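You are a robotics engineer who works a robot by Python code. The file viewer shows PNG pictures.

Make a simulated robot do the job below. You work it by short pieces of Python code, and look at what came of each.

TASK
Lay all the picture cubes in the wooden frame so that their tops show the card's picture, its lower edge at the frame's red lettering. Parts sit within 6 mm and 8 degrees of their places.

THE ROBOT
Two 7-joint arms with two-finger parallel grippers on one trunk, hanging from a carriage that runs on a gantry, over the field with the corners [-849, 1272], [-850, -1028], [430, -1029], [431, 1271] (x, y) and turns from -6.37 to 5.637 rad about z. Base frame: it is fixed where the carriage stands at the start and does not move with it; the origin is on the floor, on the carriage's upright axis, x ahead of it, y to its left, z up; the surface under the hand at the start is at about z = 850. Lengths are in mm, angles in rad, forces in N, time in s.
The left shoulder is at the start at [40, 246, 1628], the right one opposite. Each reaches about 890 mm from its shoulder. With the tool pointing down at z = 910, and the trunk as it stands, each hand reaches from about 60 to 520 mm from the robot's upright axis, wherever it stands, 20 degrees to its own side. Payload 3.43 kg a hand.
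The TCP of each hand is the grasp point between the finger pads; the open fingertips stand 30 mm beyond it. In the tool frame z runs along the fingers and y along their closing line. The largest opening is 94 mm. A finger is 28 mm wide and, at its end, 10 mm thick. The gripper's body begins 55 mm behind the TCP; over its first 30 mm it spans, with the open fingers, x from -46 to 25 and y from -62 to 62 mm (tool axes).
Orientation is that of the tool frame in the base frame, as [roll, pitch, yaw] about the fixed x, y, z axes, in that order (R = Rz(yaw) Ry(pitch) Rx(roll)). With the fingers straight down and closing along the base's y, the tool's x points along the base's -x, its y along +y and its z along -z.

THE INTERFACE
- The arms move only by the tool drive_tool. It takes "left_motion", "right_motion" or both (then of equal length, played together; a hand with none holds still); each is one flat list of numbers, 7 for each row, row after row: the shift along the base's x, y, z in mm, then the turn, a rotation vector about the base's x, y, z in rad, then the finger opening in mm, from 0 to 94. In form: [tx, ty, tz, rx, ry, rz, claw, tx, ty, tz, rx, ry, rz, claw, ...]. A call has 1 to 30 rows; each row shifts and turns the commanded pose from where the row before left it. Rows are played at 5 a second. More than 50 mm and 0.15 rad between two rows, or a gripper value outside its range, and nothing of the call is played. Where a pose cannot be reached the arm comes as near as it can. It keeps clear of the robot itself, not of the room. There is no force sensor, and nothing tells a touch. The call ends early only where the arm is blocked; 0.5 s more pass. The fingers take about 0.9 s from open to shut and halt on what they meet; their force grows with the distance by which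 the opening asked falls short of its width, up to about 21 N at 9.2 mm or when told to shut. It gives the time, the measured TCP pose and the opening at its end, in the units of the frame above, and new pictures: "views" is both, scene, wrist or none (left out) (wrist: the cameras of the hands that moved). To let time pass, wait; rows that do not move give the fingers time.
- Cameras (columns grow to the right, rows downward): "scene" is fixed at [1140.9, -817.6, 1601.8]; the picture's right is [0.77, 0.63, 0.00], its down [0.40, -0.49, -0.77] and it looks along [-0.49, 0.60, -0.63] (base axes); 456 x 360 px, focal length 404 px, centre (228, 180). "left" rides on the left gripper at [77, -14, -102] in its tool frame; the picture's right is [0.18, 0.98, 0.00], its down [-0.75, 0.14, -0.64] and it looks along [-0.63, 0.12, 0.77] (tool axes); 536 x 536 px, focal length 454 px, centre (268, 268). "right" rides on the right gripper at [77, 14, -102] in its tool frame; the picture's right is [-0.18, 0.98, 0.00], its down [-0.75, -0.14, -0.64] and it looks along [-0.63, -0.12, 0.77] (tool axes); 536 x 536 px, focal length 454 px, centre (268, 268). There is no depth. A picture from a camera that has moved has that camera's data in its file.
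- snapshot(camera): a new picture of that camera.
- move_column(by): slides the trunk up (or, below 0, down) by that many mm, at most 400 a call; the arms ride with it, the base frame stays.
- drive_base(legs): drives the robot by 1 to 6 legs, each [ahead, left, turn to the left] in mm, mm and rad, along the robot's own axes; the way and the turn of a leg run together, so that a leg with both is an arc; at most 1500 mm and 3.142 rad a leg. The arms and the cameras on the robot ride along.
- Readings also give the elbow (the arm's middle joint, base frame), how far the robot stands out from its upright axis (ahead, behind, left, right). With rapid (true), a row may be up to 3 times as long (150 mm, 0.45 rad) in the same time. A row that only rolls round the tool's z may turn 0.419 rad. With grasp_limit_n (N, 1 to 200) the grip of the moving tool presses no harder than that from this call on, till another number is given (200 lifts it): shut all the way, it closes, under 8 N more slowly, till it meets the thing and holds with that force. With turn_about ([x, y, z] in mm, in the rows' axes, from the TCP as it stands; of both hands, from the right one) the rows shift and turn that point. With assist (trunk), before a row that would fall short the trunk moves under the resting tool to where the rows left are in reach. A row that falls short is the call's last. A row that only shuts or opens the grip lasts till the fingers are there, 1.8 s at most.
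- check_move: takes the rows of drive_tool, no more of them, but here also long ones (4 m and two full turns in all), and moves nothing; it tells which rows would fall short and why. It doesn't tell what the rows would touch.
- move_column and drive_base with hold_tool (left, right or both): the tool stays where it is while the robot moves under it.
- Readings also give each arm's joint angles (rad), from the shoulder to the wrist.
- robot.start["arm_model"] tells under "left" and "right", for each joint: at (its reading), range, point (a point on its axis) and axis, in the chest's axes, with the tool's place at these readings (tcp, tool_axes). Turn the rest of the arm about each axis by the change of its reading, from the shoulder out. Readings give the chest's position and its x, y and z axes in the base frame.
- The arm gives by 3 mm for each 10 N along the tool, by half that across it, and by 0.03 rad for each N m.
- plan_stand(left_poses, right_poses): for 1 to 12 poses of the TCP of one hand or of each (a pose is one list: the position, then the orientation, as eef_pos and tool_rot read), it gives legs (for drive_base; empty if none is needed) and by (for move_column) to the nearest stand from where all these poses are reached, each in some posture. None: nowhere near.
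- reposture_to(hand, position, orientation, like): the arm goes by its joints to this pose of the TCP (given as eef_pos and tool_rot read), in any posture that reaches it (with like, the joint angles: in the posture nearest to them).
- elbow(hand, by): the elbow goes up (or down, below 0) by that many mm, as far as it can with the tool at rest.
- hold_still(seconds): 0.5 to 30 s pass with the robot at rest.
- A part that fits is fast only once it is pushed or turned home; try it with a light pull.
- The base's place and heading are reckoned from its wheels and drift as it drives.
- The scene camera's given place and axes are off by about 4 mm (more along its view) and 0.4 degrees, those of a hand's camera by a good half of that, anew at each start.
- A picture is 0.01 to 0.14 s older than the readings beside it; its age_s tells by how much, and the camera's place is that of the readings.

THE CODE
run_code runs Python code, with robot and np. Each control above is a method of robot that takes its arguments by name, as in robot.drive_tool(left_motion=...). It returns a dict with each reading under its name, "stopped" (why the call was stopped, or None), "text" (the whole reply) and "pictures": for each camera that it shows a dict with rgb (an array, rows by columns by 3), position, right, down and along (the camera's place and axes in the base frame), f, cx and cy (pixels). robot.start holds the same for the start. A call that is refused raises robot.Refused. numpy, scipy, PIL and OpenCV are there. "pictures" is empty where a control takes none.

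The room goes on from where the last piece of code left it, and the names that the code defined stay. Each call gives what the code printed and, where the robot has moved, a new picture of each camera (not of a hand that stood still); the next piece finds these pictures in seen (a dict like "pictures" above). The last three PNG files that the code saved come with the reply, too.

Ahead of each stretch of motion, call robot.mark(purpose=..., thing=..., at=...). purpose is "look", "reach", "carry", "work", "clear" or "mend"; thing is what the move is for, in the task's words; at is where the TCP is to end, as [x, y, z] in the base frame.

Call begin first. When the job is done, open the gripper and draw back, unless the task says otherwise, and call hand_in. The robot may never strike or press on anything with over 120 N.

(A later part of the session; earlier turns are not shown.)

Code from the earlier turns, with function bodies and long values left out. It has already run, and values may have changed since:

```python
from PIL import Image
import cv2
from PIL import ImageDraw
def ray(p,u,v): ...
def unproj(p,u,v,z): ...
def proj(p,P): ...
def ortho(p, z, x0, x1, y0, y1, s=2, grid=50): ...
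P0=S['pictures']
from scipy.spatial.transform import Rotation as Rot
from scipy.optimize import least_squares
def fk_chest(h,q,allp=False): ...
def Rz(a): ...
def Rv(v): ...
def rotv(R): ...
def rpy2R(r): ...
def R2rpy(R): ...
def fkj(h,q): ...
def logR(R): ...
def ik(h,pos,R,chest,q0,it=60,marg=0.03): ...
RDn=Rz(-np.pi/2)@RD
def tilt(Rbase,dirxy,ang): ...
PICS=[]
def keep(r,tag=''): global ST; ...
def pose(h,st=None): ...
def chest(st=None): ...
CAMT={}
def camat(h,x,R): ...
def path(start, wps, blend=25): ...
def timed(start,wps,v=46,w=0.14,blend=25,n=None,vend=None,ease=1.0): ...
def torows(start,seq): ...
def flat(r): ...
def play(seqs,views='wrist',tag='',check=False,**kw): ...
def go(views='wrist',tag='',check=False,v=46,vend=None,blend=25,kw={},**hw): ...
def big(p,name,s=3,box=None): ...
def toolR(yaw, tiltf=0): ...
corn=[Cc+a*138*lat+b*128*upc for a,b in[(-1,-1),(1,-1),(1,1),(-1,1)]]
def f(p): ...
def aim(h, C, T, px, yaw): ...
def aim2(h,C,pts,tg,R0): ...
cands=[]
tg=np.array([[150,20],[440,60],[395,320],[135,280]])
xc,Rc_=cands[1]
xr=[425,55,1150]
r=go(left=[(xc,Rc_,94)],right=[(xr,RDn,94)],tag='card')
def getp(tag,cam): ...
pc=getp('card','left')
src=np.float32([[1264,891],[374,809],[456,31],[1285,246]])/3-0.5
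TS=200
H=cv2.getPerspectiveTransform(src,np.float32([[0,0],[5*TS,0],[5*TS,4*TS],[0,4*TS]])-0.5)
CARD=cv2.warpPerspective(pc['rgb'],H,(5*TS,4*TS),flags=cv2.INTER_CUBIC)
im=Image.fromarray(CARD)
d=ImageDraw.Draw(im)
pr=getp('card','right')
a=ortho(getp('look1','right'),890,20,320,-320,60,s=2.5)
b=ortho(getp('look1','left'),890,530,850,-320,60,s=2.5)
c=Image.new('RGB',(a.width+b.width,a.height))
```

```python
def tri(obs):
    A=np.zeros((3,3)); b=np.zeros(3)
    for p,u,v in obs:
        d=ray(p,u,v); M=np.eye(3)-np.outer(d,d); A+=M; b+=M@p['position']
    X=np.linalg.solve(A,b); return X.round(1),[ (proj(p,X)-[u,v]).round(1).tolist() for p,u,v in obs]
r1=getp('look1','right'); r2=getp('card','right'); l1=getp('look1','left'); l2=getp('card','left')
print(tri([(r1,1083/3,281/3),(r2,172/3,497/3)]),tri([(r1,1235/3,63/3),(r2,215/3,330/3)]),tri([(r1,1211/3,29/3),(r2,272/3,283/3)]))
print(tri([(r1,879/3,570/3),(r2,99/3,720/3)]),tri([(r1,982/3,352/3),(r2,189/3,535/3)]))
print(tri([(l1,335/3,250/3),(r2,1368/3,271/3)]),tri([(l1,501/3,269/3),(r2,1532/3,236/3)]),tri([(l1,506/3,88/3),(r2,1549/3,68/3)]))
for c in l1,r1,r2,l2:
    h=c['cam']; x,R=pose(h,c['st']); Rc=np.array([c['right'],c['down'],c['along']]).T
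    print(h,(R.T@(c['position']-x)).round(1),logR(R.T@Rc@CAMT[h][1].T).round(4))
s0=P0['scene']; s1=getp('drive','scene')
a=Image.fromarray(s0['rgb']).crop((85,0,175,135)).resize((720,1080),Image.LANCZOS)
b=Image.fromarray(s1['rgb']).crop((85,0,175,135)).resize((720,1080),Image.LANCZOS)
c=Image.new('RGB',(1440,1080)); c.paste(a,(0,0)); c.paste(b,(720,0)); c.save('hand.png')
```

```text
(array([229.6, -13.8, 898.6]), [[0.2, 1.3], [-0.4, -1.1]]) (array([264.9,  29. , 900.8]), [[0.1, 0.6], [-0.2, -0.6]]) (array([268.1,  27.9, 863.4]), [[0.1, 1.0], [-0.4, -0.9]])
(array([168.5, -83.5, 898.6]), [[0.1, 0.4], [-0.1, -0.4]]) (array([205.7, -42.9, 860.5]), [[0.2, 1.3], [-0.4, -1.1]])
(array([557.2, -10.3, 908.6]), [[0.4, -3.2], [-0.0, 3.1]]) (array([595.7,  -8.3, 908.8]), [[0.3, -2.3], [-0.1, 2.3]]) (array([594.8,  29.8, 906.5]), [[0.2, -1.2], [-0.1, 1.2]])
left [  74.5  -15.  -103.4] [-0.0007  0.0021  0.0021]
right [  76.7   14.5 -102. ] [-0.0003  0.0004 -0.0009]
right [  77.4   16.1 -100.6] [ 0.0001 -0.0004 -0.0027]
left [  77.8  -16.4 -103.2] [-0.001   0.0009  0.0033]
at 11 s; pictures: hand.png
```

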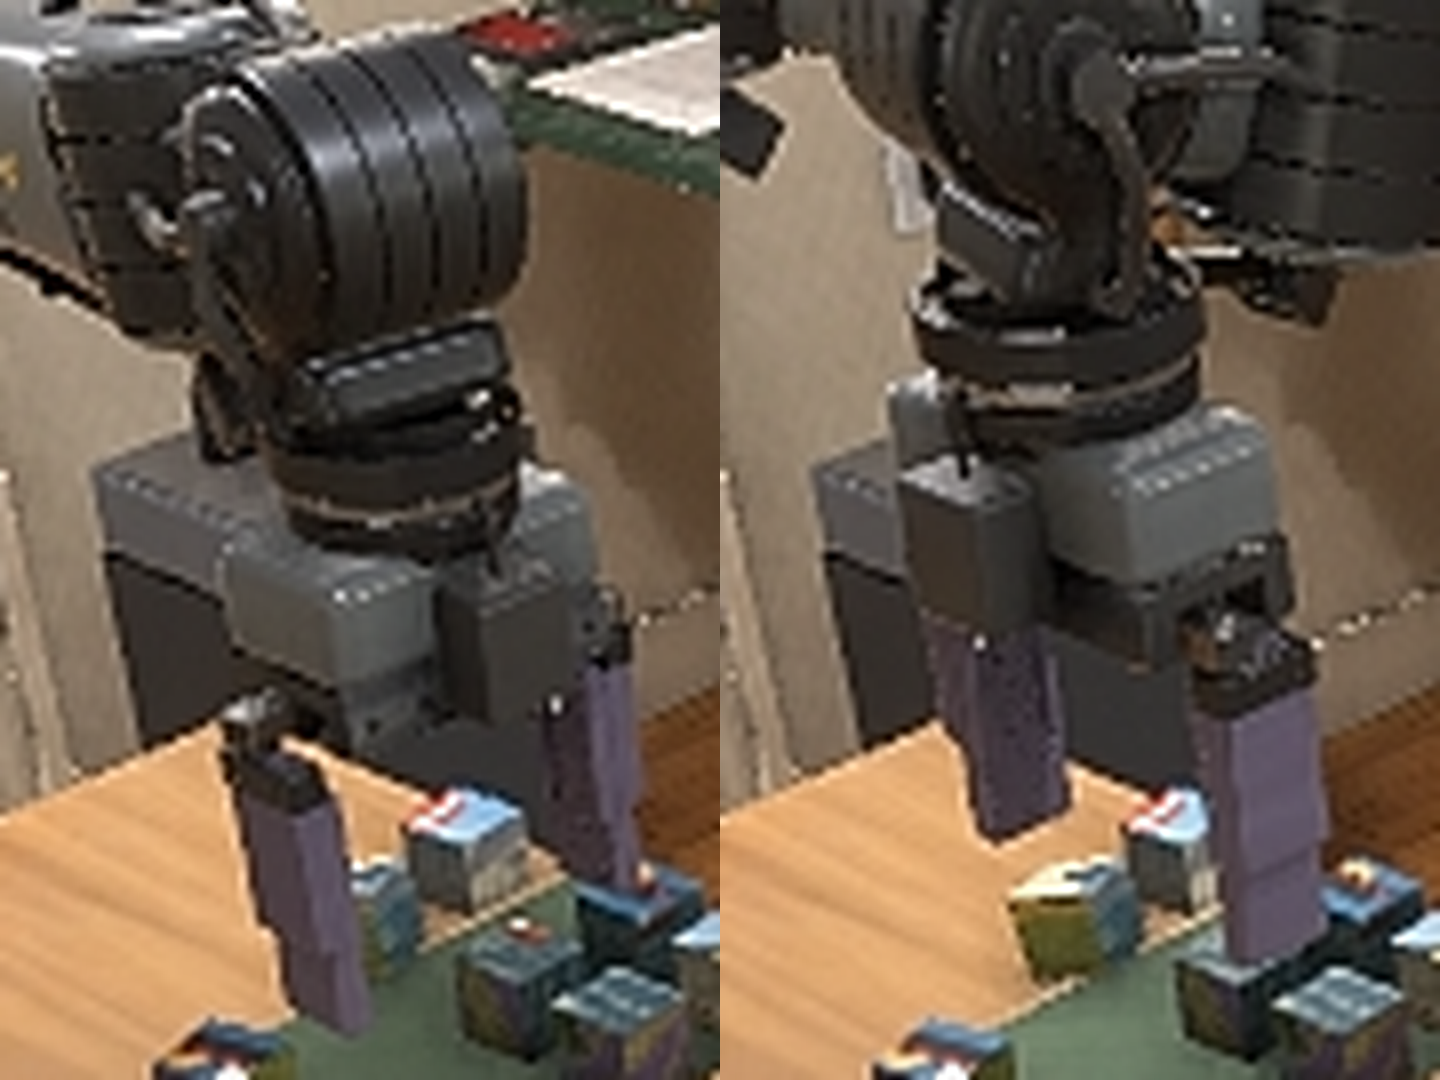

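```python
from scipy.ndimage import map_coordinates, gaussian_filter
MASKP={'right':[[(0,275),(44,243),(68,232),(90,188),(120,180),(154,250),(143,290),(128,372),(0,388)],[(425,124),(455,119),(470,130),(498,163),(536,165),(536,330),(474,330),(438,250),(423,207)],[(0,384),(536,318),(536,536),(0,536)]],
 'left':[[(0,190),(20,166),(50,165),(78,124),(118,125),(121,210),(106,255),(72,340),(0,335)],[(426,180),(452,183),(484,235),(510,240),(536,275),(536,395),(432,380),(408,295),(395,250)],[(0,326),(536,386),(536,536),(0,536)]]}
def getmask(p):
    if 'mask' in p: return p['mask']
    m=np.ones(p['rgb'].shape[:2],np.uint8)
    if p['cam'] in MASKP:
        w=p['st'][p['cam']+'_width']
        if w>90:
            for poly in MASKP[p['cam']]: cv2.fillPoly(m,[np.int32(poly)],0)
        else: m=fingermask(p['cam'],w)
    m[:2]=0;m[-2:]=0;m[:,:2]=0;m[:,-2:]=0
    p['mask']=m; return m
def smooth(p):
    if 'sm' not in p: p['sm']=np.stack([gaussian_filter(p['rgb'][...,i].astype(np.float32),0.6) for i in range(3)],-1)
    return p['sm']
def samp(img,uv):
    sh=uv.shape[:-1]; q=(uv.reshape(-1,2)-0.5).astype(np.float32); n=len(q)
    W=1000; pad=(-n)%W; q=np.vstack([q,np.zeros((pad,2),np.float32)]).reshape(-1,W,2)
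    o=cv2.remap(img,q[...,0],q[...,1],cv2.INTER_CUBIC if img.dtype==np.float32 else cv2.INTER_NEAREST,borderMode=cv2.BORDER_CONSTANT)
    return o.reshape(-1,*img.shape[2:])[:n].reshape(*sh,*img.shape[2:])
# cube edges in unit coordinates with the two faces that meet there
CE=[]
for ax in range(3):
    a,b=[i for i in range(3) if i!=ax]
    for sa in(-1,1):
        for sb in(-1,1):
            p0=np.zeros(3); p0[a]=sa; p0[b]=sb; d=np.zeros(3); d[ax]=1; na=np.zeros(3); na[a]=sa; nb=np.zeros(3); nb[b]=sb
            CE.append((p0*0.5,d,na,nb))
def cube_samples(c,R,s,campos,n=8,toponly=False):
    U=[];D=[]
    for p0,d,na,nb in CE:
        if toponly and (R@p0)[2]<0.4: continue
        m=c+R@p0*s; v=campos-m; v/=np.linalg.norm(v); ca=v@R@na; cb=v@R@nb
        if max(ca,cb)<0.02: continue
        if 0<ca<0.08 and cb<0 or 0<cb<0.08 and ca<0: continue
        for t in np.linspace(-0.42,0.42,n): U.append(p0+d*t); D.append(d)
    return np.array(U),np.array(D)
def occluded(P,campos,boxes):
    o=np.zeros(len(P),bool)
    for c,R,hs in boxes:
        a=(P-c)@R; d=(campos-P)@R; d=np.where(abs(d)<1e-9,1e-9,d)
        t0=(-hs-a)/d; t1=(hs-a)/d
        o|=(np.maximum(np.minimum(t0,t1).max(1),0.0)<np.minimum(np.maximum(t0,t1).min(1),1))
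    return o
def normals(cam,P,D):
    uv=proj(cam,P); t=proj(cam,P+D*0.5)-uv; t/=np.linalg.norm(t,axis=1)[:,None]
    return uv,np.stack([-t[:,1],t[:,0]],1),t
def edge_search(p,uv,nn,tt,rng):
    o=np.arange(-rng-0.5,rng+0.51,0.25); img=smooth(p)
    pr=sum(samp(img,uv[:,None]+nn[:,None]*o[None,:,None]+tt[:,None]*k) for k in(-1,0,1))/3
    g=np.linalg.norm(pr[:,4:]-pr[:,:-4],axis=2); oo=o[2:-2]
    gw=g*np.exp(-0.5*(oo/(rng*0.9))**2); j=gw.argmax(1); ii=np.arange(len(j))
    for _ in range(3):
        j=np.clip(j,1,len(oo)-2); j=j+(g[ii,j+1]>g[ii,j])*1-((g[ii,j-1]>g[ii,j])&(g[ii,j+1]<=g[ii,j]))*1
    ok=(j>0)&(j<len(oo)-1); j=np.clip(j,1,len(oo)-2)
    a,b,c=g[ii,j-1],g[ii,j],g[ii,j+1]; off=oo[j]+0.25*np.clip(0.5*(a-c)/np.minimum(a-2*b+c,-1e-6),-1,1)
    return uv+nn*off[:,None],b*ok
def score(p,cam,P,D):
    uv,nn,tt=normals(cam,P,D); m=samp(getmask(p),uv)>0; img=smooth(p)
    g=np.linalg.norm(samp(img,uv+nn*1.0)-samp(img,uv-nn*1.0),axis=1)
    return np.sqrt(g)*m
SZ=40.0; ZT=858.0
init={1:(66,12,7),2:(80,-66,22),3:(188,-64,0),4:(187,7,0),5:(251,-64,0),6:(251,7,0),7:(154,-196,17),8:(206,-275,0),9:(277,-288,15),10:(376,-220,0),11:(446,-220,0),12:(490,-290,45),13:(584,-222,0),14:(655,-222,0),15:(574,-110,25),16:(574,6,0),17:(637,-66,0),18:(637,5,5),19:(732,-86,45),20:(810,-96,55)}
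main={k:r1 for k in range(1,10)}; main.update({10:r2,11:r2,12:r2}); main.update({k:l1 for k in range(13,20)}); main[20]=l2
def coarse(p,x,y,a,zc,rx=9,ra=8,cam=None,st=1.0):
    cam=cam or p
    U,D=cube_samples(np.array([x,y,zc]),Rz(np.radians(a)),SZ,cam['position'],n=6); best=(-1,)
    G=np.array([(i,j,0) for i in np.arange(-rx,rx+.1,st) for j in np.arange(-rx,rx+.1,st)])
    for da in np.arange(-ra,ra+.1,2):
        R=Rz(np.radians(a+da)); P=(np.array([x,y,zc])+U@R.T*SZ)[None]+G[:,None]
        sc_=score(p,cam,P.reshape(-1,3),np.tile(D@R.T,(len(G),1))).reshape(len(G),-1).sum(1); j=sc_.argmax()
        if sc_[j]>best[0]: best=(sc_[j],x+G[j,0],y+G[j,1],a+da)
    return best[1:]
CUB={}
for k,(x,y,a) in init.items():
    x,y,a=coarse(main[k],x,y,a,ZT+SZ/2,rx=12); CUB[k]=np.array([x,y,np.radians(a)]); print(k,x,y,a)
def drawcube(d,cam,c,R,s,sc,off=(0,0),col=(255,0,255)):
    for p0,dd,na,nb in CE:
        v=cam['position']-(c+R@p0*s)
        if max(v@R@na,v@R@nb)<=0: continue
        q=(proj(cam,[c+R@(p0-dd/2)*s,c+R@(p0+dd/2)*s])-off)*sc; d.line([tuple(q[0]),tuple(q[1])],fill=col)
def overlay(p,cam,name,sc=3,box=(0,0,536,390),cubes=None):
    im=Image.fromarray(p['rgb']).crop(box); im=im.resize((int(im.width*sc),int(im.height*sc)),Image.BICUBIC); d=ImageDraw.Draw(im)
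    for c,R in cubes or [(np.array([v[0],v[1],ZT+SZ/2]),Rz(v[2])) for v in CUB.values()]:
        if (c-cam['position'])@cam['along']>40: drawcube(d,cam,c,R,SZ,sc,box[:2])
    if name: im.save(name)
    return im
overlay(r1,r1,'a.png'); overlay(r2,r2,'b.png'); overlay(l1,l1,'c.png')
```

```text
1 67.0 13.0 7.0
2 82.0 -63.0 20.0
3 187.0 -63.0 4.0
4 186.0 7.0 0.0
5 249.0 -62.0 4.0
6 249.0 8.0 4.0
7 154.0 -194.0 15.0
8 206.0 -276.0 -4.0
9 279.0 -291.0 17.0
10 379.0 -219.0 -6.0
11 450.0 -219.0 -2.0
12 491.0 -292.0 41.0
13 584.0 -226.0 4.0
14 655.0 -224.0 0.0
15 573.0 -111.0 25.0
16 573.0 5.0 2.0
17 636.0 -66.0 -2.0
18 636.0 5.0 5.0
19 730.0 -85.0 43.0
20 808.0 -88.0 57.0
at 11 s; pictures: a.png, b.png, c.png
```

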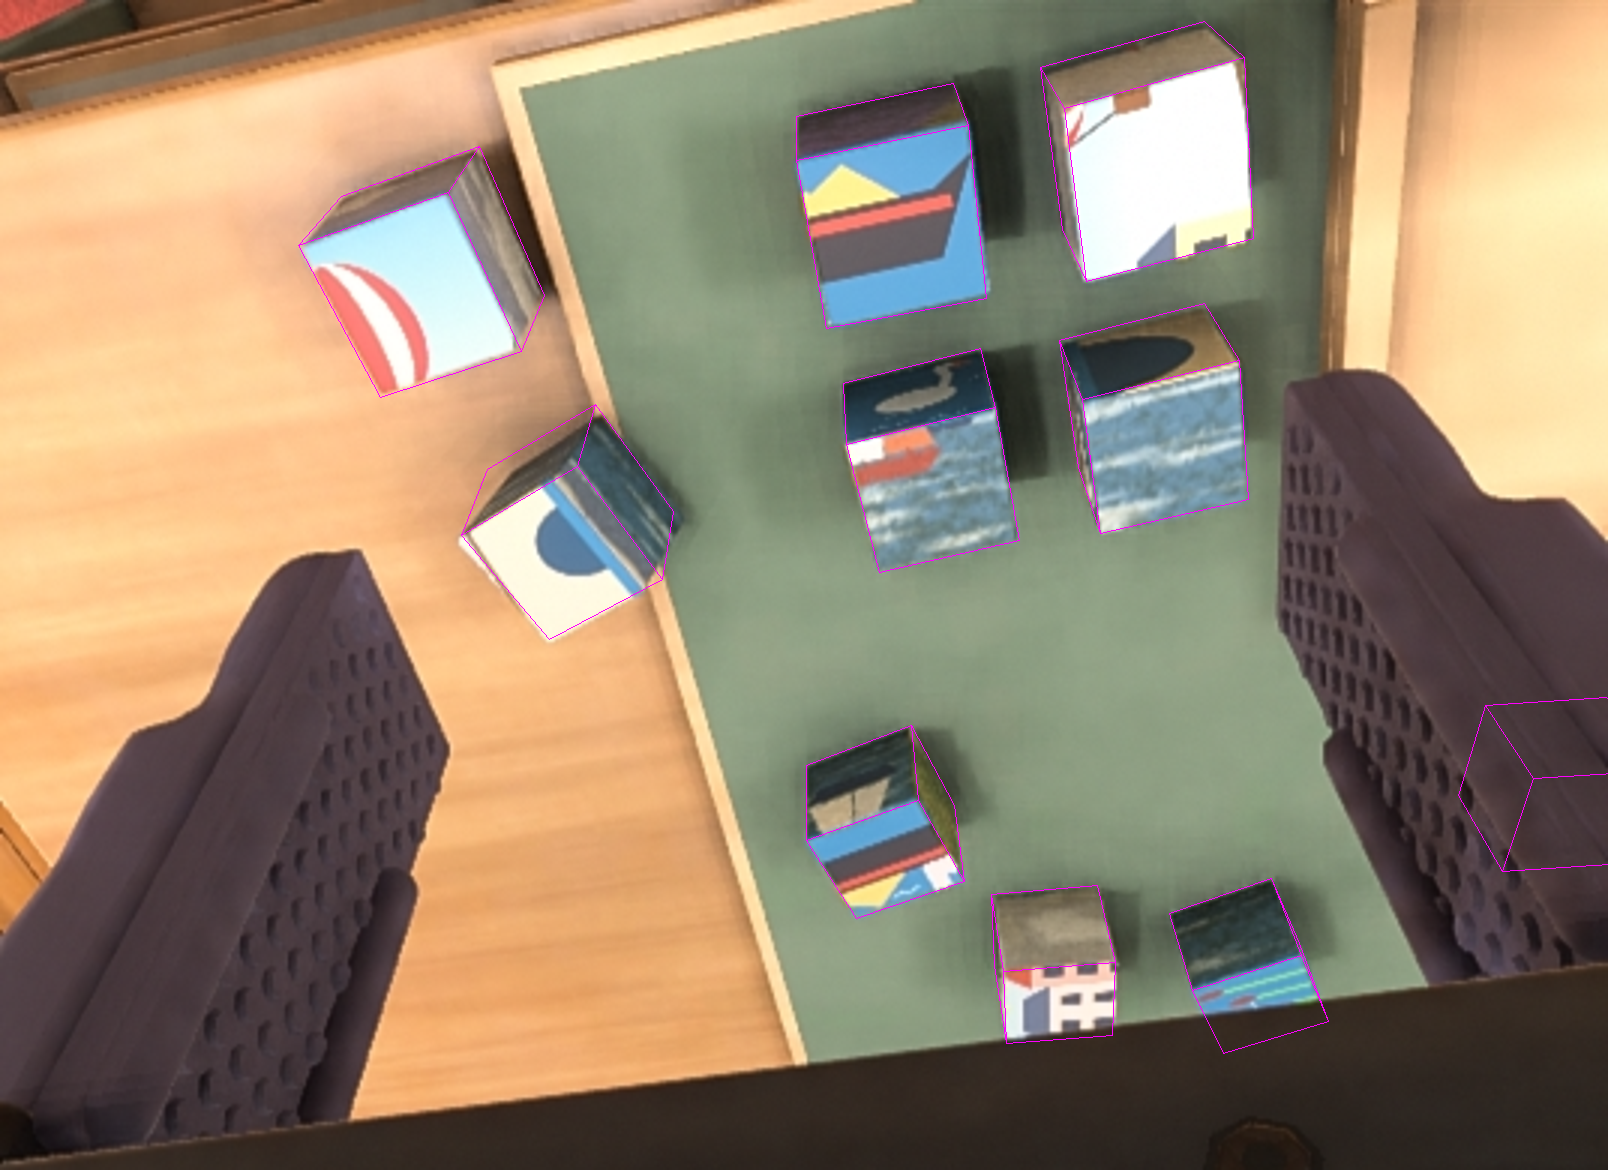

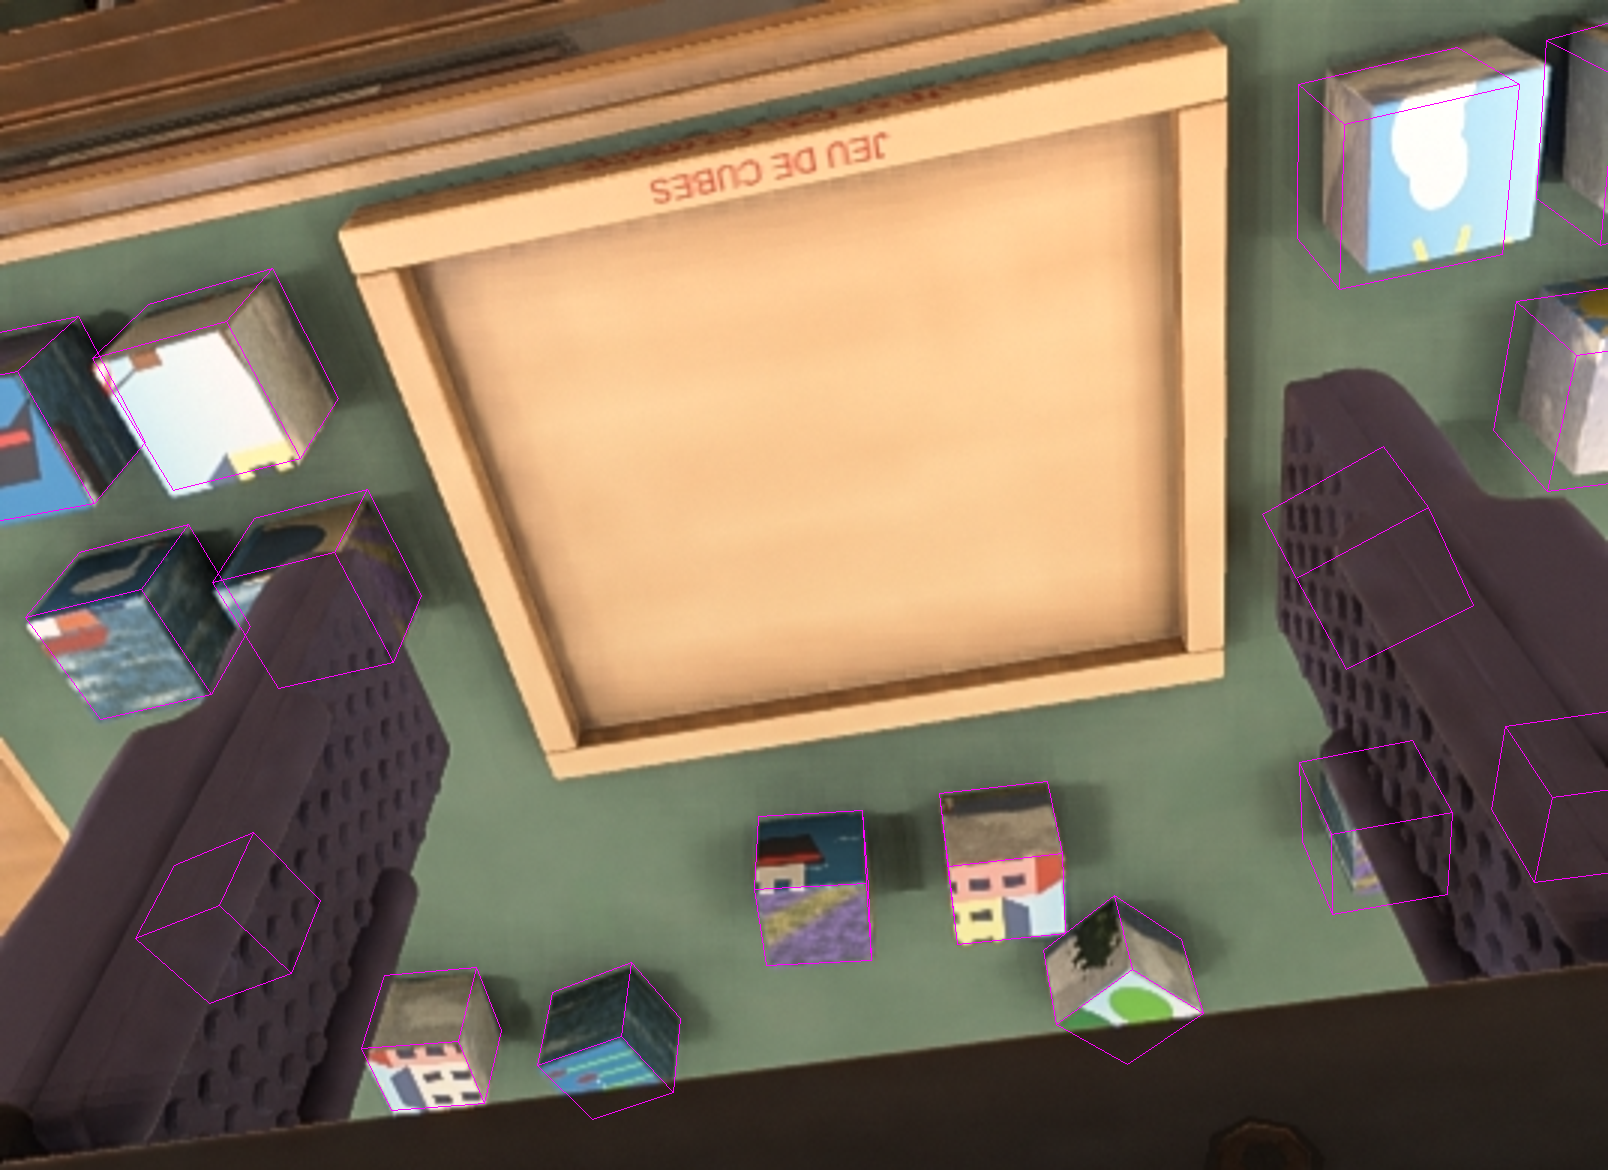

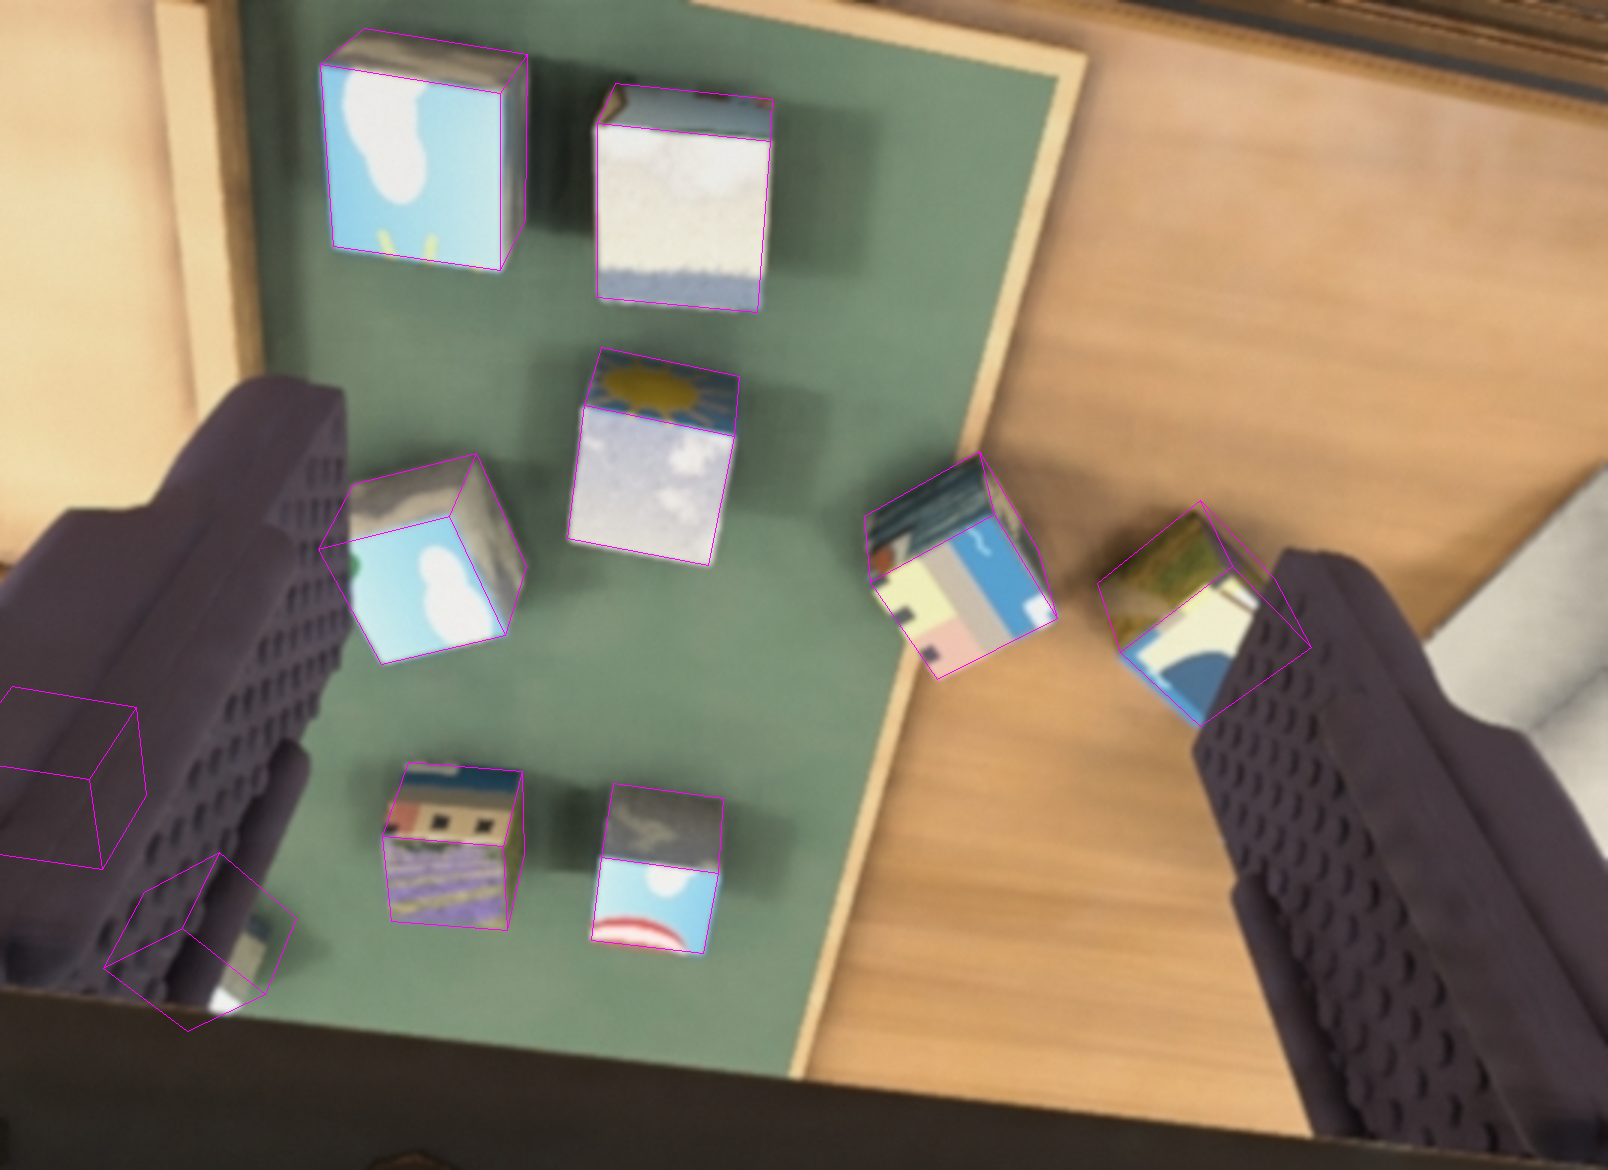

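```python
def crops(items,name,sc=8,cols=4,mark=None):
    ims=[]
    for p,box in items:
        im=Image.fromarray(p['rgb']).crop(box); im=im.resize((im.width*sc,im.height*sc),Image.BICUBIC); d=ImageDraw.Draw(im)
        for u in range(-(-box[0]//10)*10,box[2],10): d.line([((u-box[0])*sc,0),((u-box[0])*sc,10)],fill='yellow'); d.text(((u-box[0])*sc+2,10),str(u),fill='yellow')
        for v in range(-(-box[1]//10)*10,box[3],10): d.line([(0,(v-box[1])*sc),(10,(v-box[1])*sc)],fill='yellow'); d.text((12,(v-box[1])*sc-4),str(v),fill='yellow')
        if mark:
            for q in mark(p):
                a=(np.array(q)-box[:2])*sc; d.ellipse([a[0]-3,a[1]-3,a[0]+3,a[1]+3],outline='red')
        ims.append(im)
    w=max(i.width for i in ims); h=max(i.height for i in ims); c=Image.new('RGB',(w*min(cols,len(ims)),h*(-(-len(ims)//cols))))
    for i,im in enumerate(ims): c.paste(im,(w*(i%cols),h*(i//cols)))
    c.save(name)
def nomcam(h):
    t=np.array([77,14 if h=='right' else -14,-102.]); M=CAMT[h][1]
    return dict(position=t,right=M[:,0],down=M[:,1],along=M[:,2],f=454.2,cx=268.,cy=268.)
tips=np.array([[a,b,30] for b in(-47,47) for a in(14,-14)])
for h in CAMT: print(h,proj(nomcam(h),tips).round(1).tolist())
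lS=getp('drive','left')
crops([(r1,(100,170,160,300)),(r2,(410,110,470,240)),(lS,(80,110,140,240)),(lS,(385,170,445,300))],'tips.png',sc=7,mark=lambda p:proj(nomcam(p['cam']),tips))
crops([(r1,(75,400,125,450)),(r2,(397,363,447,413)),(lS,(111,375,161,425)),(lS,(444,408,494,458))],'screws.png',sc=7)
```

```text
left [[122.1, 127.9], [123.5, 205.8], [416.3, 179.9], [386.1, 247.0]]
right [[120.3, 180.6], [150.1, 247.8], [414.4, 129.8], [412.8, 207.6]]
Traceback (most recent call last):
  File "code16", line 20, in <module>
    lS=getp('drive','left')
  File "code13", line 2, in getp
    def getp(tag,cam): return [p for p in PICS if p['tag']==tag and p['cam']==cam][-1]
                              ~~~~~~~~~~~~~~~~~~~~~~~~~~~~~~~~~~~~~~~~~~~~~~~~~~~~^^^^
IndexError: list index out of range
at 11 s; pictures: none, as the robot has not moved
```

```python
lS=getp('start','left')
crops([(r1,(100,170,160,300)),(r2,(410,110,470,240)),(l1,(80,110,140,240)),(lS,(385,170,445,300))],'tips.png',sc=7,mark=lambda p:proj(nomcam(p['cam']),tips))
crops([(r1,(75,400,125,450)),(r2,(397,363,447,413)),(lS,(111,375,161,425)),(lS,(444,408,494,458))],'screws.png',sc=7)
```

```text
at 11 s; pictures: tips.png, screws.png
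```

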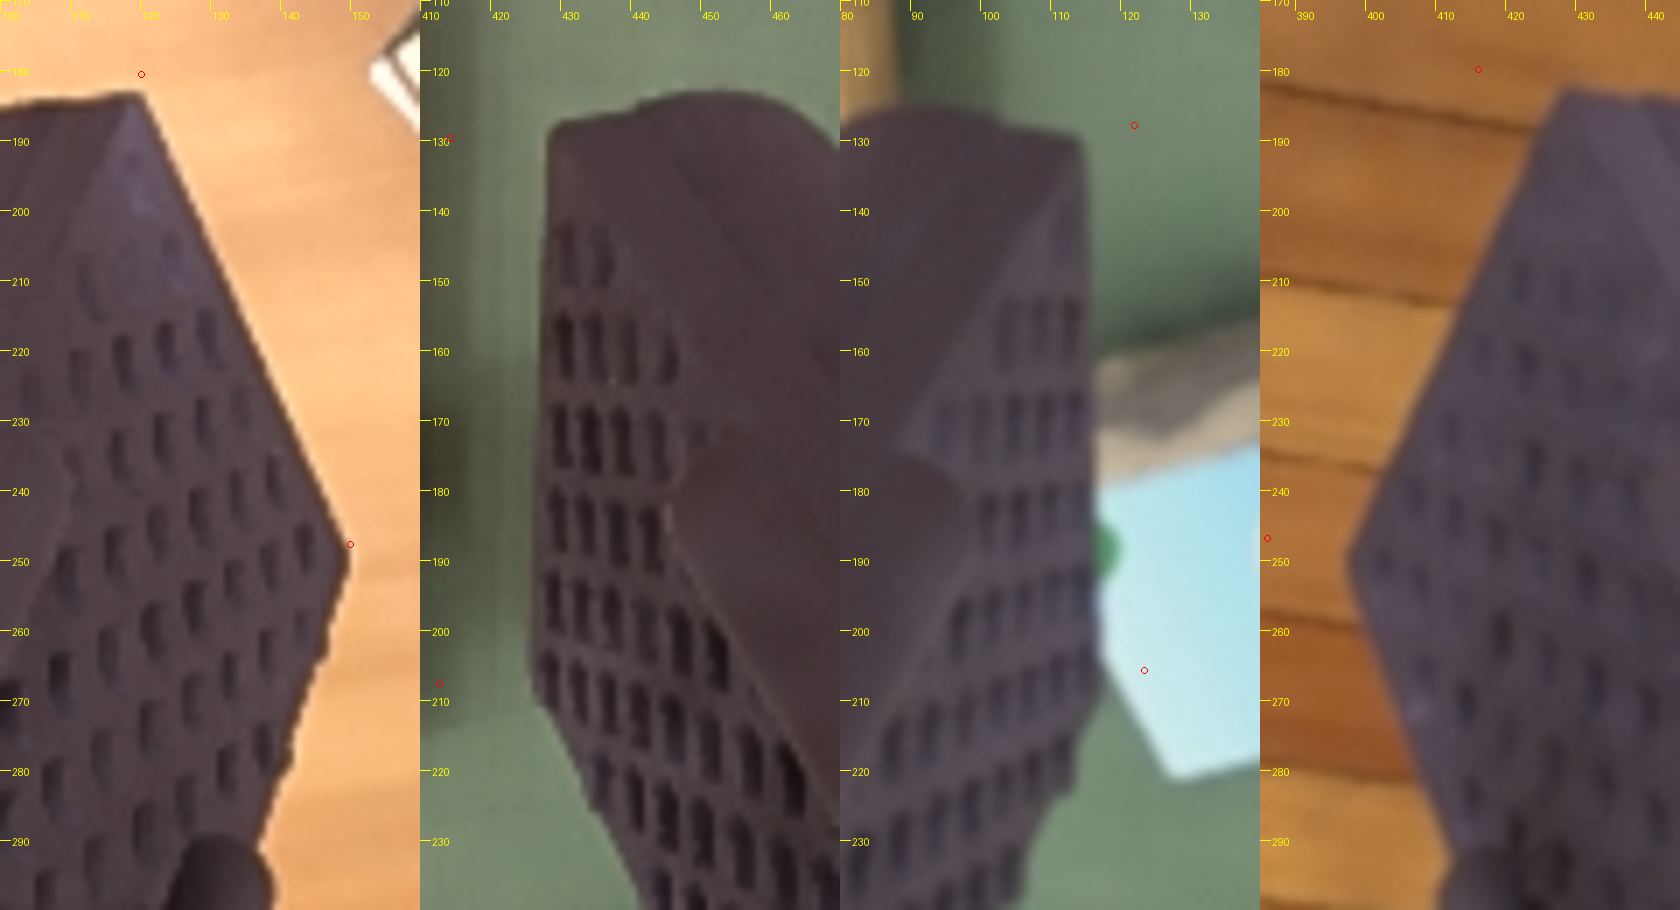

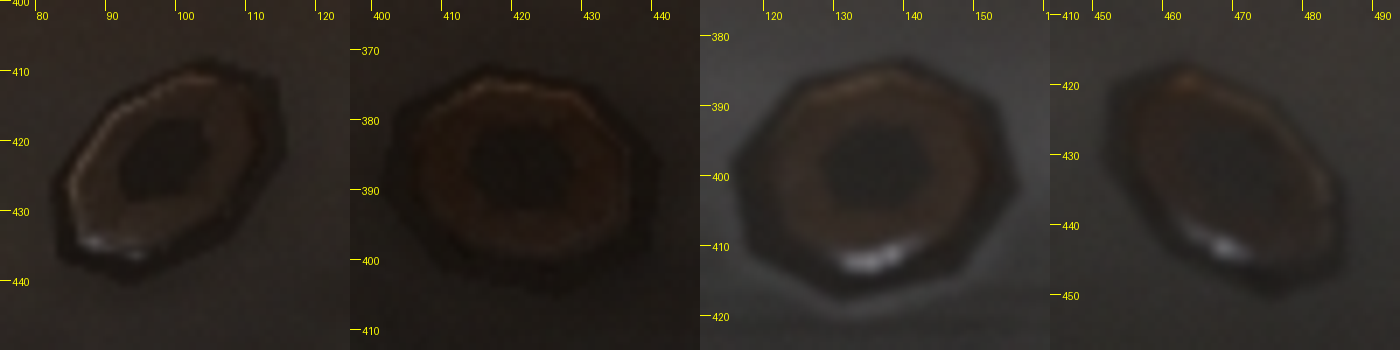

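```python
def orth(M): return Rot.from_matrix(M).as_matrix()
NOM={'right':(np.array([77,14,-102.]),orth(np.array([[-0.1843,0.9829,0],[-0.7543,-0.1414,-0.6411],[-0.6301,-0.1181,0.7675]]).T)),
     'left':(np.array([77,-14,-102.]),orth(np.array([[0.1843,0.9829,0],[-0.7543,0.1414,-0.6411],[-0.6301,0.1181,0.7675]]).T))}
def mk(pos,M,p=None): return dict(position=pos,right=M[:,0],down=M[:,1],along=M[:,2],f=p['f'] if p else 454.2,cx=p['cx'] if p else 268.,cy=p['cy'] if p else 268.)
def toolpose_from_cam(p):
    t,M=NOM[p['cam']]; R=orth(np.array([p['right'],p['down'],p['along']]).T)@M.T
    return np.array(p['position'])-R@t,R
def cam_tool(h,dm):
    t,M=NOM[h]; return t+dm[:3],Rv(dm[3:])@M
def cam_world(p,dm,dp=np.zeros(6),drift=None):
    if p['cam']=='scene':
        return mk(p['position']+dm[:3],Rv(dm[3:])@orth(np.array([p['right'],p['down'],p['along']]).T),p)
    if 'tp' not in p: p['tp']=toolpose_from_cam(p)
    x,R=p['tp']; x=x+dp[:3]; R=Rv(dp[3:])@R
    if drift is not None: x=Rz(drift[2])@(x-[412,188,0])+[412+drift[0],188+drift[1],0]; R=Rz(drift[2])@R
    t,M=cam_tool(p['cam'],dm); return mk(x+R@t,R@M,p)
FEAT={'right':[(120.3,182.8),(150.3,250.0),(428.3,127.6),(425.5,208.0),(99.0,424.5),(421.8,388.3)],'left':[(114.8,129.8),(117.5,209.5),(428.0,182.0),(397.0,250.3),(135.8,400.8),(469.0,433.5)]}
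def frame_pts(F,U):
    # U: (sx,sy,outer,level); level 0 rim, 1 floor, 2 table
    fx,fy,fa,W,H,t,zr,zf,zt=F
    P=np.stack([U[:,0]*(W/2+U[:,2]*t),U[:,1]*(H/2+U[:,2]*t),np.array([zr,zf,zt])[U[:,3].astype(int)]],1)
    return P@Rz(fa).T+[fx,fy,0]
def frame_samples(F,campos,n=14):
    U=[];D=[]; c=Rz(-F[2])@(campos-[F[0],F[1],0])
    for ax in(0,1):
        for s in(-1,1):
            half=F[3+ax]/2; inn=s*c[ax]<half-12; out=s*c[ax]>half+F[5]+12
            for o,l in[(0,0),(1,0)]+[(0,1)]*int(inn)+[(1,2)]*int(out):
                for t in np.linspace(-0.85,0.85,n):
                    u=[t,t,o,l]; u[ax]=s; U.append(u); D.append([ax,1-ax,0])
    return np.array(U,float),np.array(D,float)@Rz(F[2]).T
def mat_pts(M,U): return np.stack([M[0]+U[:,0]*M[3]/2*np.cos(M[2])-U[:,1]*M[4]/2*np.sin(M[2]),M[1]+U[:,0]*M[3]/2*np.sin(M[2])+U[:,1]*M[4]/2*np.cos(M[2]),np.full(len(U),M[5])],1)
MU=np.array([(t,s) for s in(-1,1) for t in np.linspace(-.97,.97,40)]+[(s,t) for s in(-1,1) for t in np.linspace(-.95,.95,30)]); MD=np.array([(1,0,0)]*80+[(0,1,0)]*60,float)
class PS:
    def __init__(s): s.i={}; s.x=[]; s.m=[]; s.s=[]
    def add(s,n,x,sig,m=None):
        x=np.atleast_1d(np.array(x,float)); s.i[n]=slice(len(s.x),len(s.x)+len(x)); s.x=np.r_[s.x,x]; s.m=np.r_[s.m,x if m is None else np.broadcast_to(m,x.shape)]; s.s=np.r_[s.s,np.broadcast_to(sig,x.shape)]
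    def __getitem__(s,n): return s.x[s.i[n]]
def gn(ps,blocks,iters=6,c=1.5):
    # blocks: (names, fun(values...)->residuals in sigmas, robust?)
    for it in range(iters):
        A=np.diag(1/ps.s**2); b=-(ps.x-ps.m)/ps.s**2; allr=[]
        for names,fun,rob in blocks:
            vals=[ps[n].copy() for n in names]; r=fun(*vals); idx=[]; J=[]
            for n,v in zip(names,vals):
                for j in range(len(v)):
                    e=1e-4; v[j]+=e; J.append((fun(*vals)-r)/e); v[j]-=e; idx.append(ps.i[n].start+j)
            J=np.array(J).T; w=1/(1+(r/c)**2) if rob else np.ones(len(r)); allr.append(r)
            A[np.ix_(idx,idx)]+=J.T@(J*w[:,None]); b[idx]-=J.T@(r*w)
        ps.x=ps.x+np.linalg.solve(A,b)
    ps.cov=np.linalg.inv(A); return allr
ps=PS()
ps.add('right',[0,-2,0,0,0,0],[2.5]*3+[.004]*3,0); ps.add('left',[0,-2,0,0,0,0],[2.5]*3+[.004]*3,0); ps.add('scene',np.zeros(6),[8]*3+[.01]*3)
ps.add('fing',[14,49,30,0],[1,3,1,.3]); ps.add('screw',[25,25,-62],[1.5,20,20]); ps.add('drift',[0,0,0],[6,6,.012])
ps.add('g',[40,856,856],[2,10,10]); ps.add('F',[413.5,-55.5,.006,210,168,12,875,860],[20,20,.05,10,10,3,15,15]); ps.add('M',[413,-170,.006,612,440,856],[30,30,.05,30,30,10])
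CUB[2][2]=np.radians(25)
for k,v in CUB.items(): ps.add(k,v,[30,30,.3])
BP=[r1,r2,l1,l2,getp('start','right'),getp('start','left'),getp('card','scene')]
for i,p in enumerate(BP): ps.add(('p',i),np.zeros(6),[0.8]*3+[.0015]*3)
def featblock(h):
    def f(dm,fg,sw):
        t,M=cam_tool(h,dm); P=[[fg[3]+a*fg[0],b*fg[1],fg[2]] for b in(-1,1) for a in(1,-1)]+[[sw[0],b*sw[1],sw[2]] for b in(-1,1)]
        return (proj(mk(t,M),P)-FEAT[h]).ravel()/0.7
    return ([h,'fing','screw'],f,False)
gn(ps,[featblock('left'),featblock('right')])
for n in('right','left','fing','screw'): print(n,ps[n].round(4))
def bcam(i): 
    p=BP[i]; return cam_world(p,ps[p['cam']],ps[('p',i)],ps['drift'] if p['tag']=='start' else None)
for i in(0,1,2): 
    c=bcam(i); print(BP[i]['tag'],BP[i]['cam'],(c['position']-BP[i]['position']).round(1))
c1,c2,c3=bcam(0),bcam(1),bcam(2)
print(tri([(c1,1083/3,281/3),(c2,172/3,497/3)]),tri([(c3,335/3,250/3),(c2,1368/3,271/3)]),tri([(c3,501/3,269/3),(c2,1532/3,236/3)]))
print(unproj(c1,521/3,88/3,856),unproj(c3,1060/3,77/3,856),unproj(bcam(4),240,291,856),unproj(bcam(5),191,198,856))
```

```text
Traceback (most recent call last):
  File "code18", line 59, in <module>
    BP=[r1,r2,l1,l2,getp('start','right'),getp('start','left'),getp('card','scene')]
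                                                               ~~~~^^^^^^^^^^^^^^^^
  File "code13", line 2, in getp
    def getp(tag,cam): return [p for p in PICS if p['tag']==tag and p['cam']==cam][-1]
                              ~~~~~~~~~~~~~~~~~~~~~~~~~~~~~~~~~~~~~~~~~~~~~~~~~~~~^^^^
IndexError: list index out of range
at 11 s; pictures: none, as the robot has not moved
```

```python
def snap(cam,tag=''):
    r=robot.snapshot(camera=cam); p=dict(r['pictures'][cam]); p.update(cam=cam,tag=tag,st=ST); PICS.append(p); return p
sc2=snap('scene','card')
BP=[r1,r2,l1,l2,getp('start','right'),getp('start','left'),sc2]
for i,p in enumerate(BP): ps.add(('p',i),np.zeros(6),[0.8]*3+[.0015]*3)
def featblock(h):
    def f(dm,fg,sw):
        t,M=cam_tool(h,dm); P=[[fg[3]+a*fg[0],b*fg[1],fg[2]] for b in(-1,1) for a in(1,-1)]+[[sw[0],b*sw[1],sw[2]] for b in(-1,1)]
        return (proj(mk(t,M),P)-FEAT[h]).ravel()/0.7
    return ([h,'fing','screw'],f,False)
print([x.round(1) for x in gn(ps,[featblock('left'),featblock('right')])])
for n in('right','left','fing','screw'): print(n,ps[n].round(4))
def bcam(i): 
    p=BP[i]; return cam_world(p,ps[p['cam']],ps[('p',i)],ps['drift'] if p['tag']=='start' else None)
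c1,c2,c3=bcam(0),bcam(1),bcam(2)
print(tri([(c1,1083/3,281/3),(c2,172/3,497/3)]),tri([(c3,335/3,250/3),(c2,1368/3,271/3)]),tri([(c3,501/3,269/3),(c2,1532/3,236/3)]))
print(unproj(c1,521/3,88/3,856),unproj(c3,1060/3,77/3,856),unproj(bcam(4),240,291,856),unproj(bcam(5),191,198,856))
```

```text
[array([ 0.2, -0.5,  0.3,  0.1,  0.2, -0.1, -0.6,  0.5, -0. , -0.2, -0. ,
        0.3]), array([-0.4, -0.2,  0. ,  0.3,  0.3,  1. ,  0. , -1.1, -0. , -0.5,  0. ,
        0.4])]
right [ 9.3740e-01 -2.0268e+00 -7.6970e-01 -1.3000e-03  7.0000e-04  2.5000e-03]
left [-4.7820e-01 -1.0381e+00  1.5105e+00 -3.8000e-03  4.0000e-04  4.6000e-03]
fing [ 1.42538e+01  4.94907e+01  2.98953e+01 -1.80000e-02]
screw [ 25.2855  22.3375 -67.5275]
(array([227.7, -12.5, 899.1]), [[0.1, 0.8], [-0.2, -0.6]]) (array([556.5, -10.8, 905.6]), [[0.3, -3.0], [-0.0, 2.8]]) (array([595.2,  -8.7, 906.4]), [[0.3, -2.2], [-0.1, 2.2]])
[ 96.93453589  47.22041471 856.        ] [724.78786727  43.99215374 856.        ] [ 724.00642268 -381.95816186  856.        ] [725.62365941  45.20730214 856.        ]
at 11 s; pictures: none, as the robot has not moved
```

```python
ONMAT={k:k not in(1,20) for k in CUB}
def cpose(k,v,g): return np.array([v[0],v[1],(g[1] if ONMAT[k] else g[2])+g[0]/2]),Rz(v[2])
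def collect(i,rng,local):
    p=BP[i]; cam=bcam(i); g=ps['g']; out=[]; m=getmask(p); sig=0.35 if p['cam']!='scene' else 0.3
    base=[p['cam'],('p',i),'drift']; isS=p['tag']=='start'
    def C(dm,dp,dr): return cam_world(p,dm,dp,dr if isS else None)
    boxes={k:(*cpose(k,ps[k],g),g[0]/2+0.5) for k in CUB}; F=np.r_[ps['F'],g[1]]
    fbox=(np.array([F[0],F[1],(F[6]+F[8])/2]),Rz(F[2]),np.array([F[3]/2+F[5],F[4]/2+F[5],(F[6]-F[8])/2]))
    def find(P,D,bx,rng,shift=0):
        uv,nn,tt=normals(cam,P+shift,D); ok=(samp(m,uv)>0)&(samp(m,uv+nn*3)>0)&(samp(m,uv-nn*3)>0)&((P-cam['position'])@cam['along']>30)&~occluded(P,cam['position'],bx)
        if ok.sum()<6: return None
        q,st=edge_search(p,uv,nn,tt,rng); ok&=st>8
        return (ok,q[ok],nn[ok]) if ok.sum()>=6 else None
    for k in CUB:
        c,R=boxes[k][:2]; uv=proj(cam,c)
        if (c-cam['position'])@cam['along']<30 or not(-20<uv[0]<556 and -20<uv[1]<400): continue
        U,D=cube_samples(c,R,g[0],cam['position'],n=7 if p['cam']!='scene' else 3); P=c+U@R.T*g[0]; sh=np.zeros(3)
        if (samp(m,proj(cam,P))>0).mean()<0.45: continue
        if local:
            x,y,a=coarse(p,c[0],c[1],np.degrees(ps[k][2]),c[2],rx=local,ra=0,cam=cam); sh=np.array([x-c[0],y-c[1],0])
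        r=find(P,D@R.T,[b for j,b in boxes.items() if j!=k]+[fbox],rng,sh)
        if r:
            def f(dm,dp,dr,v,g,U=U[r[0]],q=r[1],nn=r[2],k=k):
                c,R=cpose(k,v,g); return ((proj(C(dm,dp,dr),c+U@R.T*g[0])-q)*nn).sum(1)/sig
            out.append((base+[k,'g'],f,True))
    if not local:
        U,D=frame_samples(F,cam['position']); r=find(frame_pts(F,U),D,list(boxes.values()),rng)
        if r: out.append((base+['F','g'],lambda dm,dp,dr,F,g,U=U[r[0]],q=r[1],nn=r[2]:((proj(C(dm,dp,dr),frame_pts(np.r_[F,g[1]],U))-q)*nn).sum(1)/sig,True))
        r=find(mat_pts(ps['M'],MU),MD,list(boxes.values())+[fbox],rng) if p['cam']!='scene' else None
        if r: out.append((base+['M'],lambda dm,dp,dr,M,U=MU[r[0]],q=r[1],nn=r[2]:((proj(C(dm,dp,dr),mat_pts(M,U))-q)*nn).sum(1)/sig,True))
    return out
def show():
    for n in['right','left','scene','fing','drift','g','F','M']+[('p',i) for i in range(len(BP))]: print(n,np.round(ps[n],4).tolist(),'+-',np.sqrt(np.diag(ps.cov)[ps.i[n]]).round(3).tolist())
np.set_printoptions(suppress=True,linewidth=200)
fb=[featblock('left'),featblock('right')]
for local,c in((9,8),(4,3)):
    B=sum([collect(i,2,local) for i in range(len(BP))],[]); rr=gn(ps,B+fb,5,c); print(len(B),np.median(np.abs(np.concatenate(rr))))
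show()
def ov(i,name,sc=3,box=(0,0,536,390)):
    cam=bcam(i); global SZ; SZ=ps['g'][0]
    im=overlay(BP[i],cam,None,sc,box,[cpose(k,ps[k],ps['g']) for k in CUB]); d=ImageDraw.Draw(im); F=np.r_[ps['F'],ps['g'][1]]
    for P in(frame_pts(F,frame_samples(F,cam['position'])[0]),mat_pts(ps['M'],MU)):
        for q in (proj(cam,P)-box[:2])*sc: d.ellipse([q[0]-1.5,q[1]-1.5,q[0]+1.5,q[1]+1.5],fill='blue')
    im.save(name)
ov(1,'a.png'); ov(4,'b.png'); ov(6,'c.png',6,(70,80,330,240))
```

```text
58 0.8009489304887376
57 0.7288269797605395
right [0.2448, -1.6842, 0.0285, 0.0005, 0.0018, 0.0039] +- [0.833, 0.208, 1.3, 0.001, 0.001, 0.001]
left [-1.4628, -1.4913, 2.3292, -0.0076, 0.0043, 0.0036] +- [0.824, 0.258, 1.279, 0.001, 0.001, 0.001]
scene [3.2376, 1.7936, -0.7793, 0.0065, 0.0028, 0.001] +- [1.489, 2.181, 1.545, 0.001, 0.001, 0.001]
fing [14.1359, 49.1532, 29.9245, 0.0397] +- [0.172, 0.52, 0.932, 0.292]
drift [2.4682, 0.499, -0.0005] +- [1.217, 1.238, 0.001]
g [39.5546, 860.5294, 852.6047] +- [0.061, 1.527, 1.534]
F [413.5, -55.5, 0.006, 210.0, 168.0, 12.0, 875.0, 860.0] +- [20.0, 20.0, 0.05, 10.0, 10.0, 3.0, 15.0, 15.0]
M [413.0, -170.0, 0.006, 612.0, 440.0, 856.0] +- [30.0, 30.0, 0.05, 30.0, 30.0, 10.0]
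('p', 0) [-0.1465, -0.4602, 1.4132, 0.0002, 0.0009, 0.0009] +- [0.64, 0.559, 0.405, 0.001, 0.001, 0.001]
('p', 1) [-0.2789, -0.1916, -0.0572, -0.0013, 0.0, -0.0024] +- [0.489, 0.451, 0.407, 0.001, 0.001, 0.001]
('p', 2) [0.3167, 1.1492, -1.0896, 0.001, -0.0012, 0.0007] +- [0.515, 0.489, 0.406, 0.001, 0.001, 0.001]
('p', 3) [0.0547, -0.5626, 0.5559, 0.0001, -0.0, 0.0004] +- [0.695, 0.669, 0.646, 0.001, 0.001, 0.001]
('p', 4) [0.1069, 0.1517, 0.3281, 0.0014, 0.0005, 0.0014] +- [0.649, 0.651, 0.438, 0.001, 0.001, 0.001]
('p', 5) [-0.063, -0.1428, -1.1499, 0.0013, 0.0004, -0.0015] +- [0.647, 0.651, 0.46, 0.001, 0.001, 0.001]
('p', 6) [0.0, 0.0, 0.0, 0.0, 0.0, 0.0] +- [0.8, 0.8, 0.8, 0.002, 0.002, 0.002]
at 11 s; pictures: a.png, b.png, c.png
```

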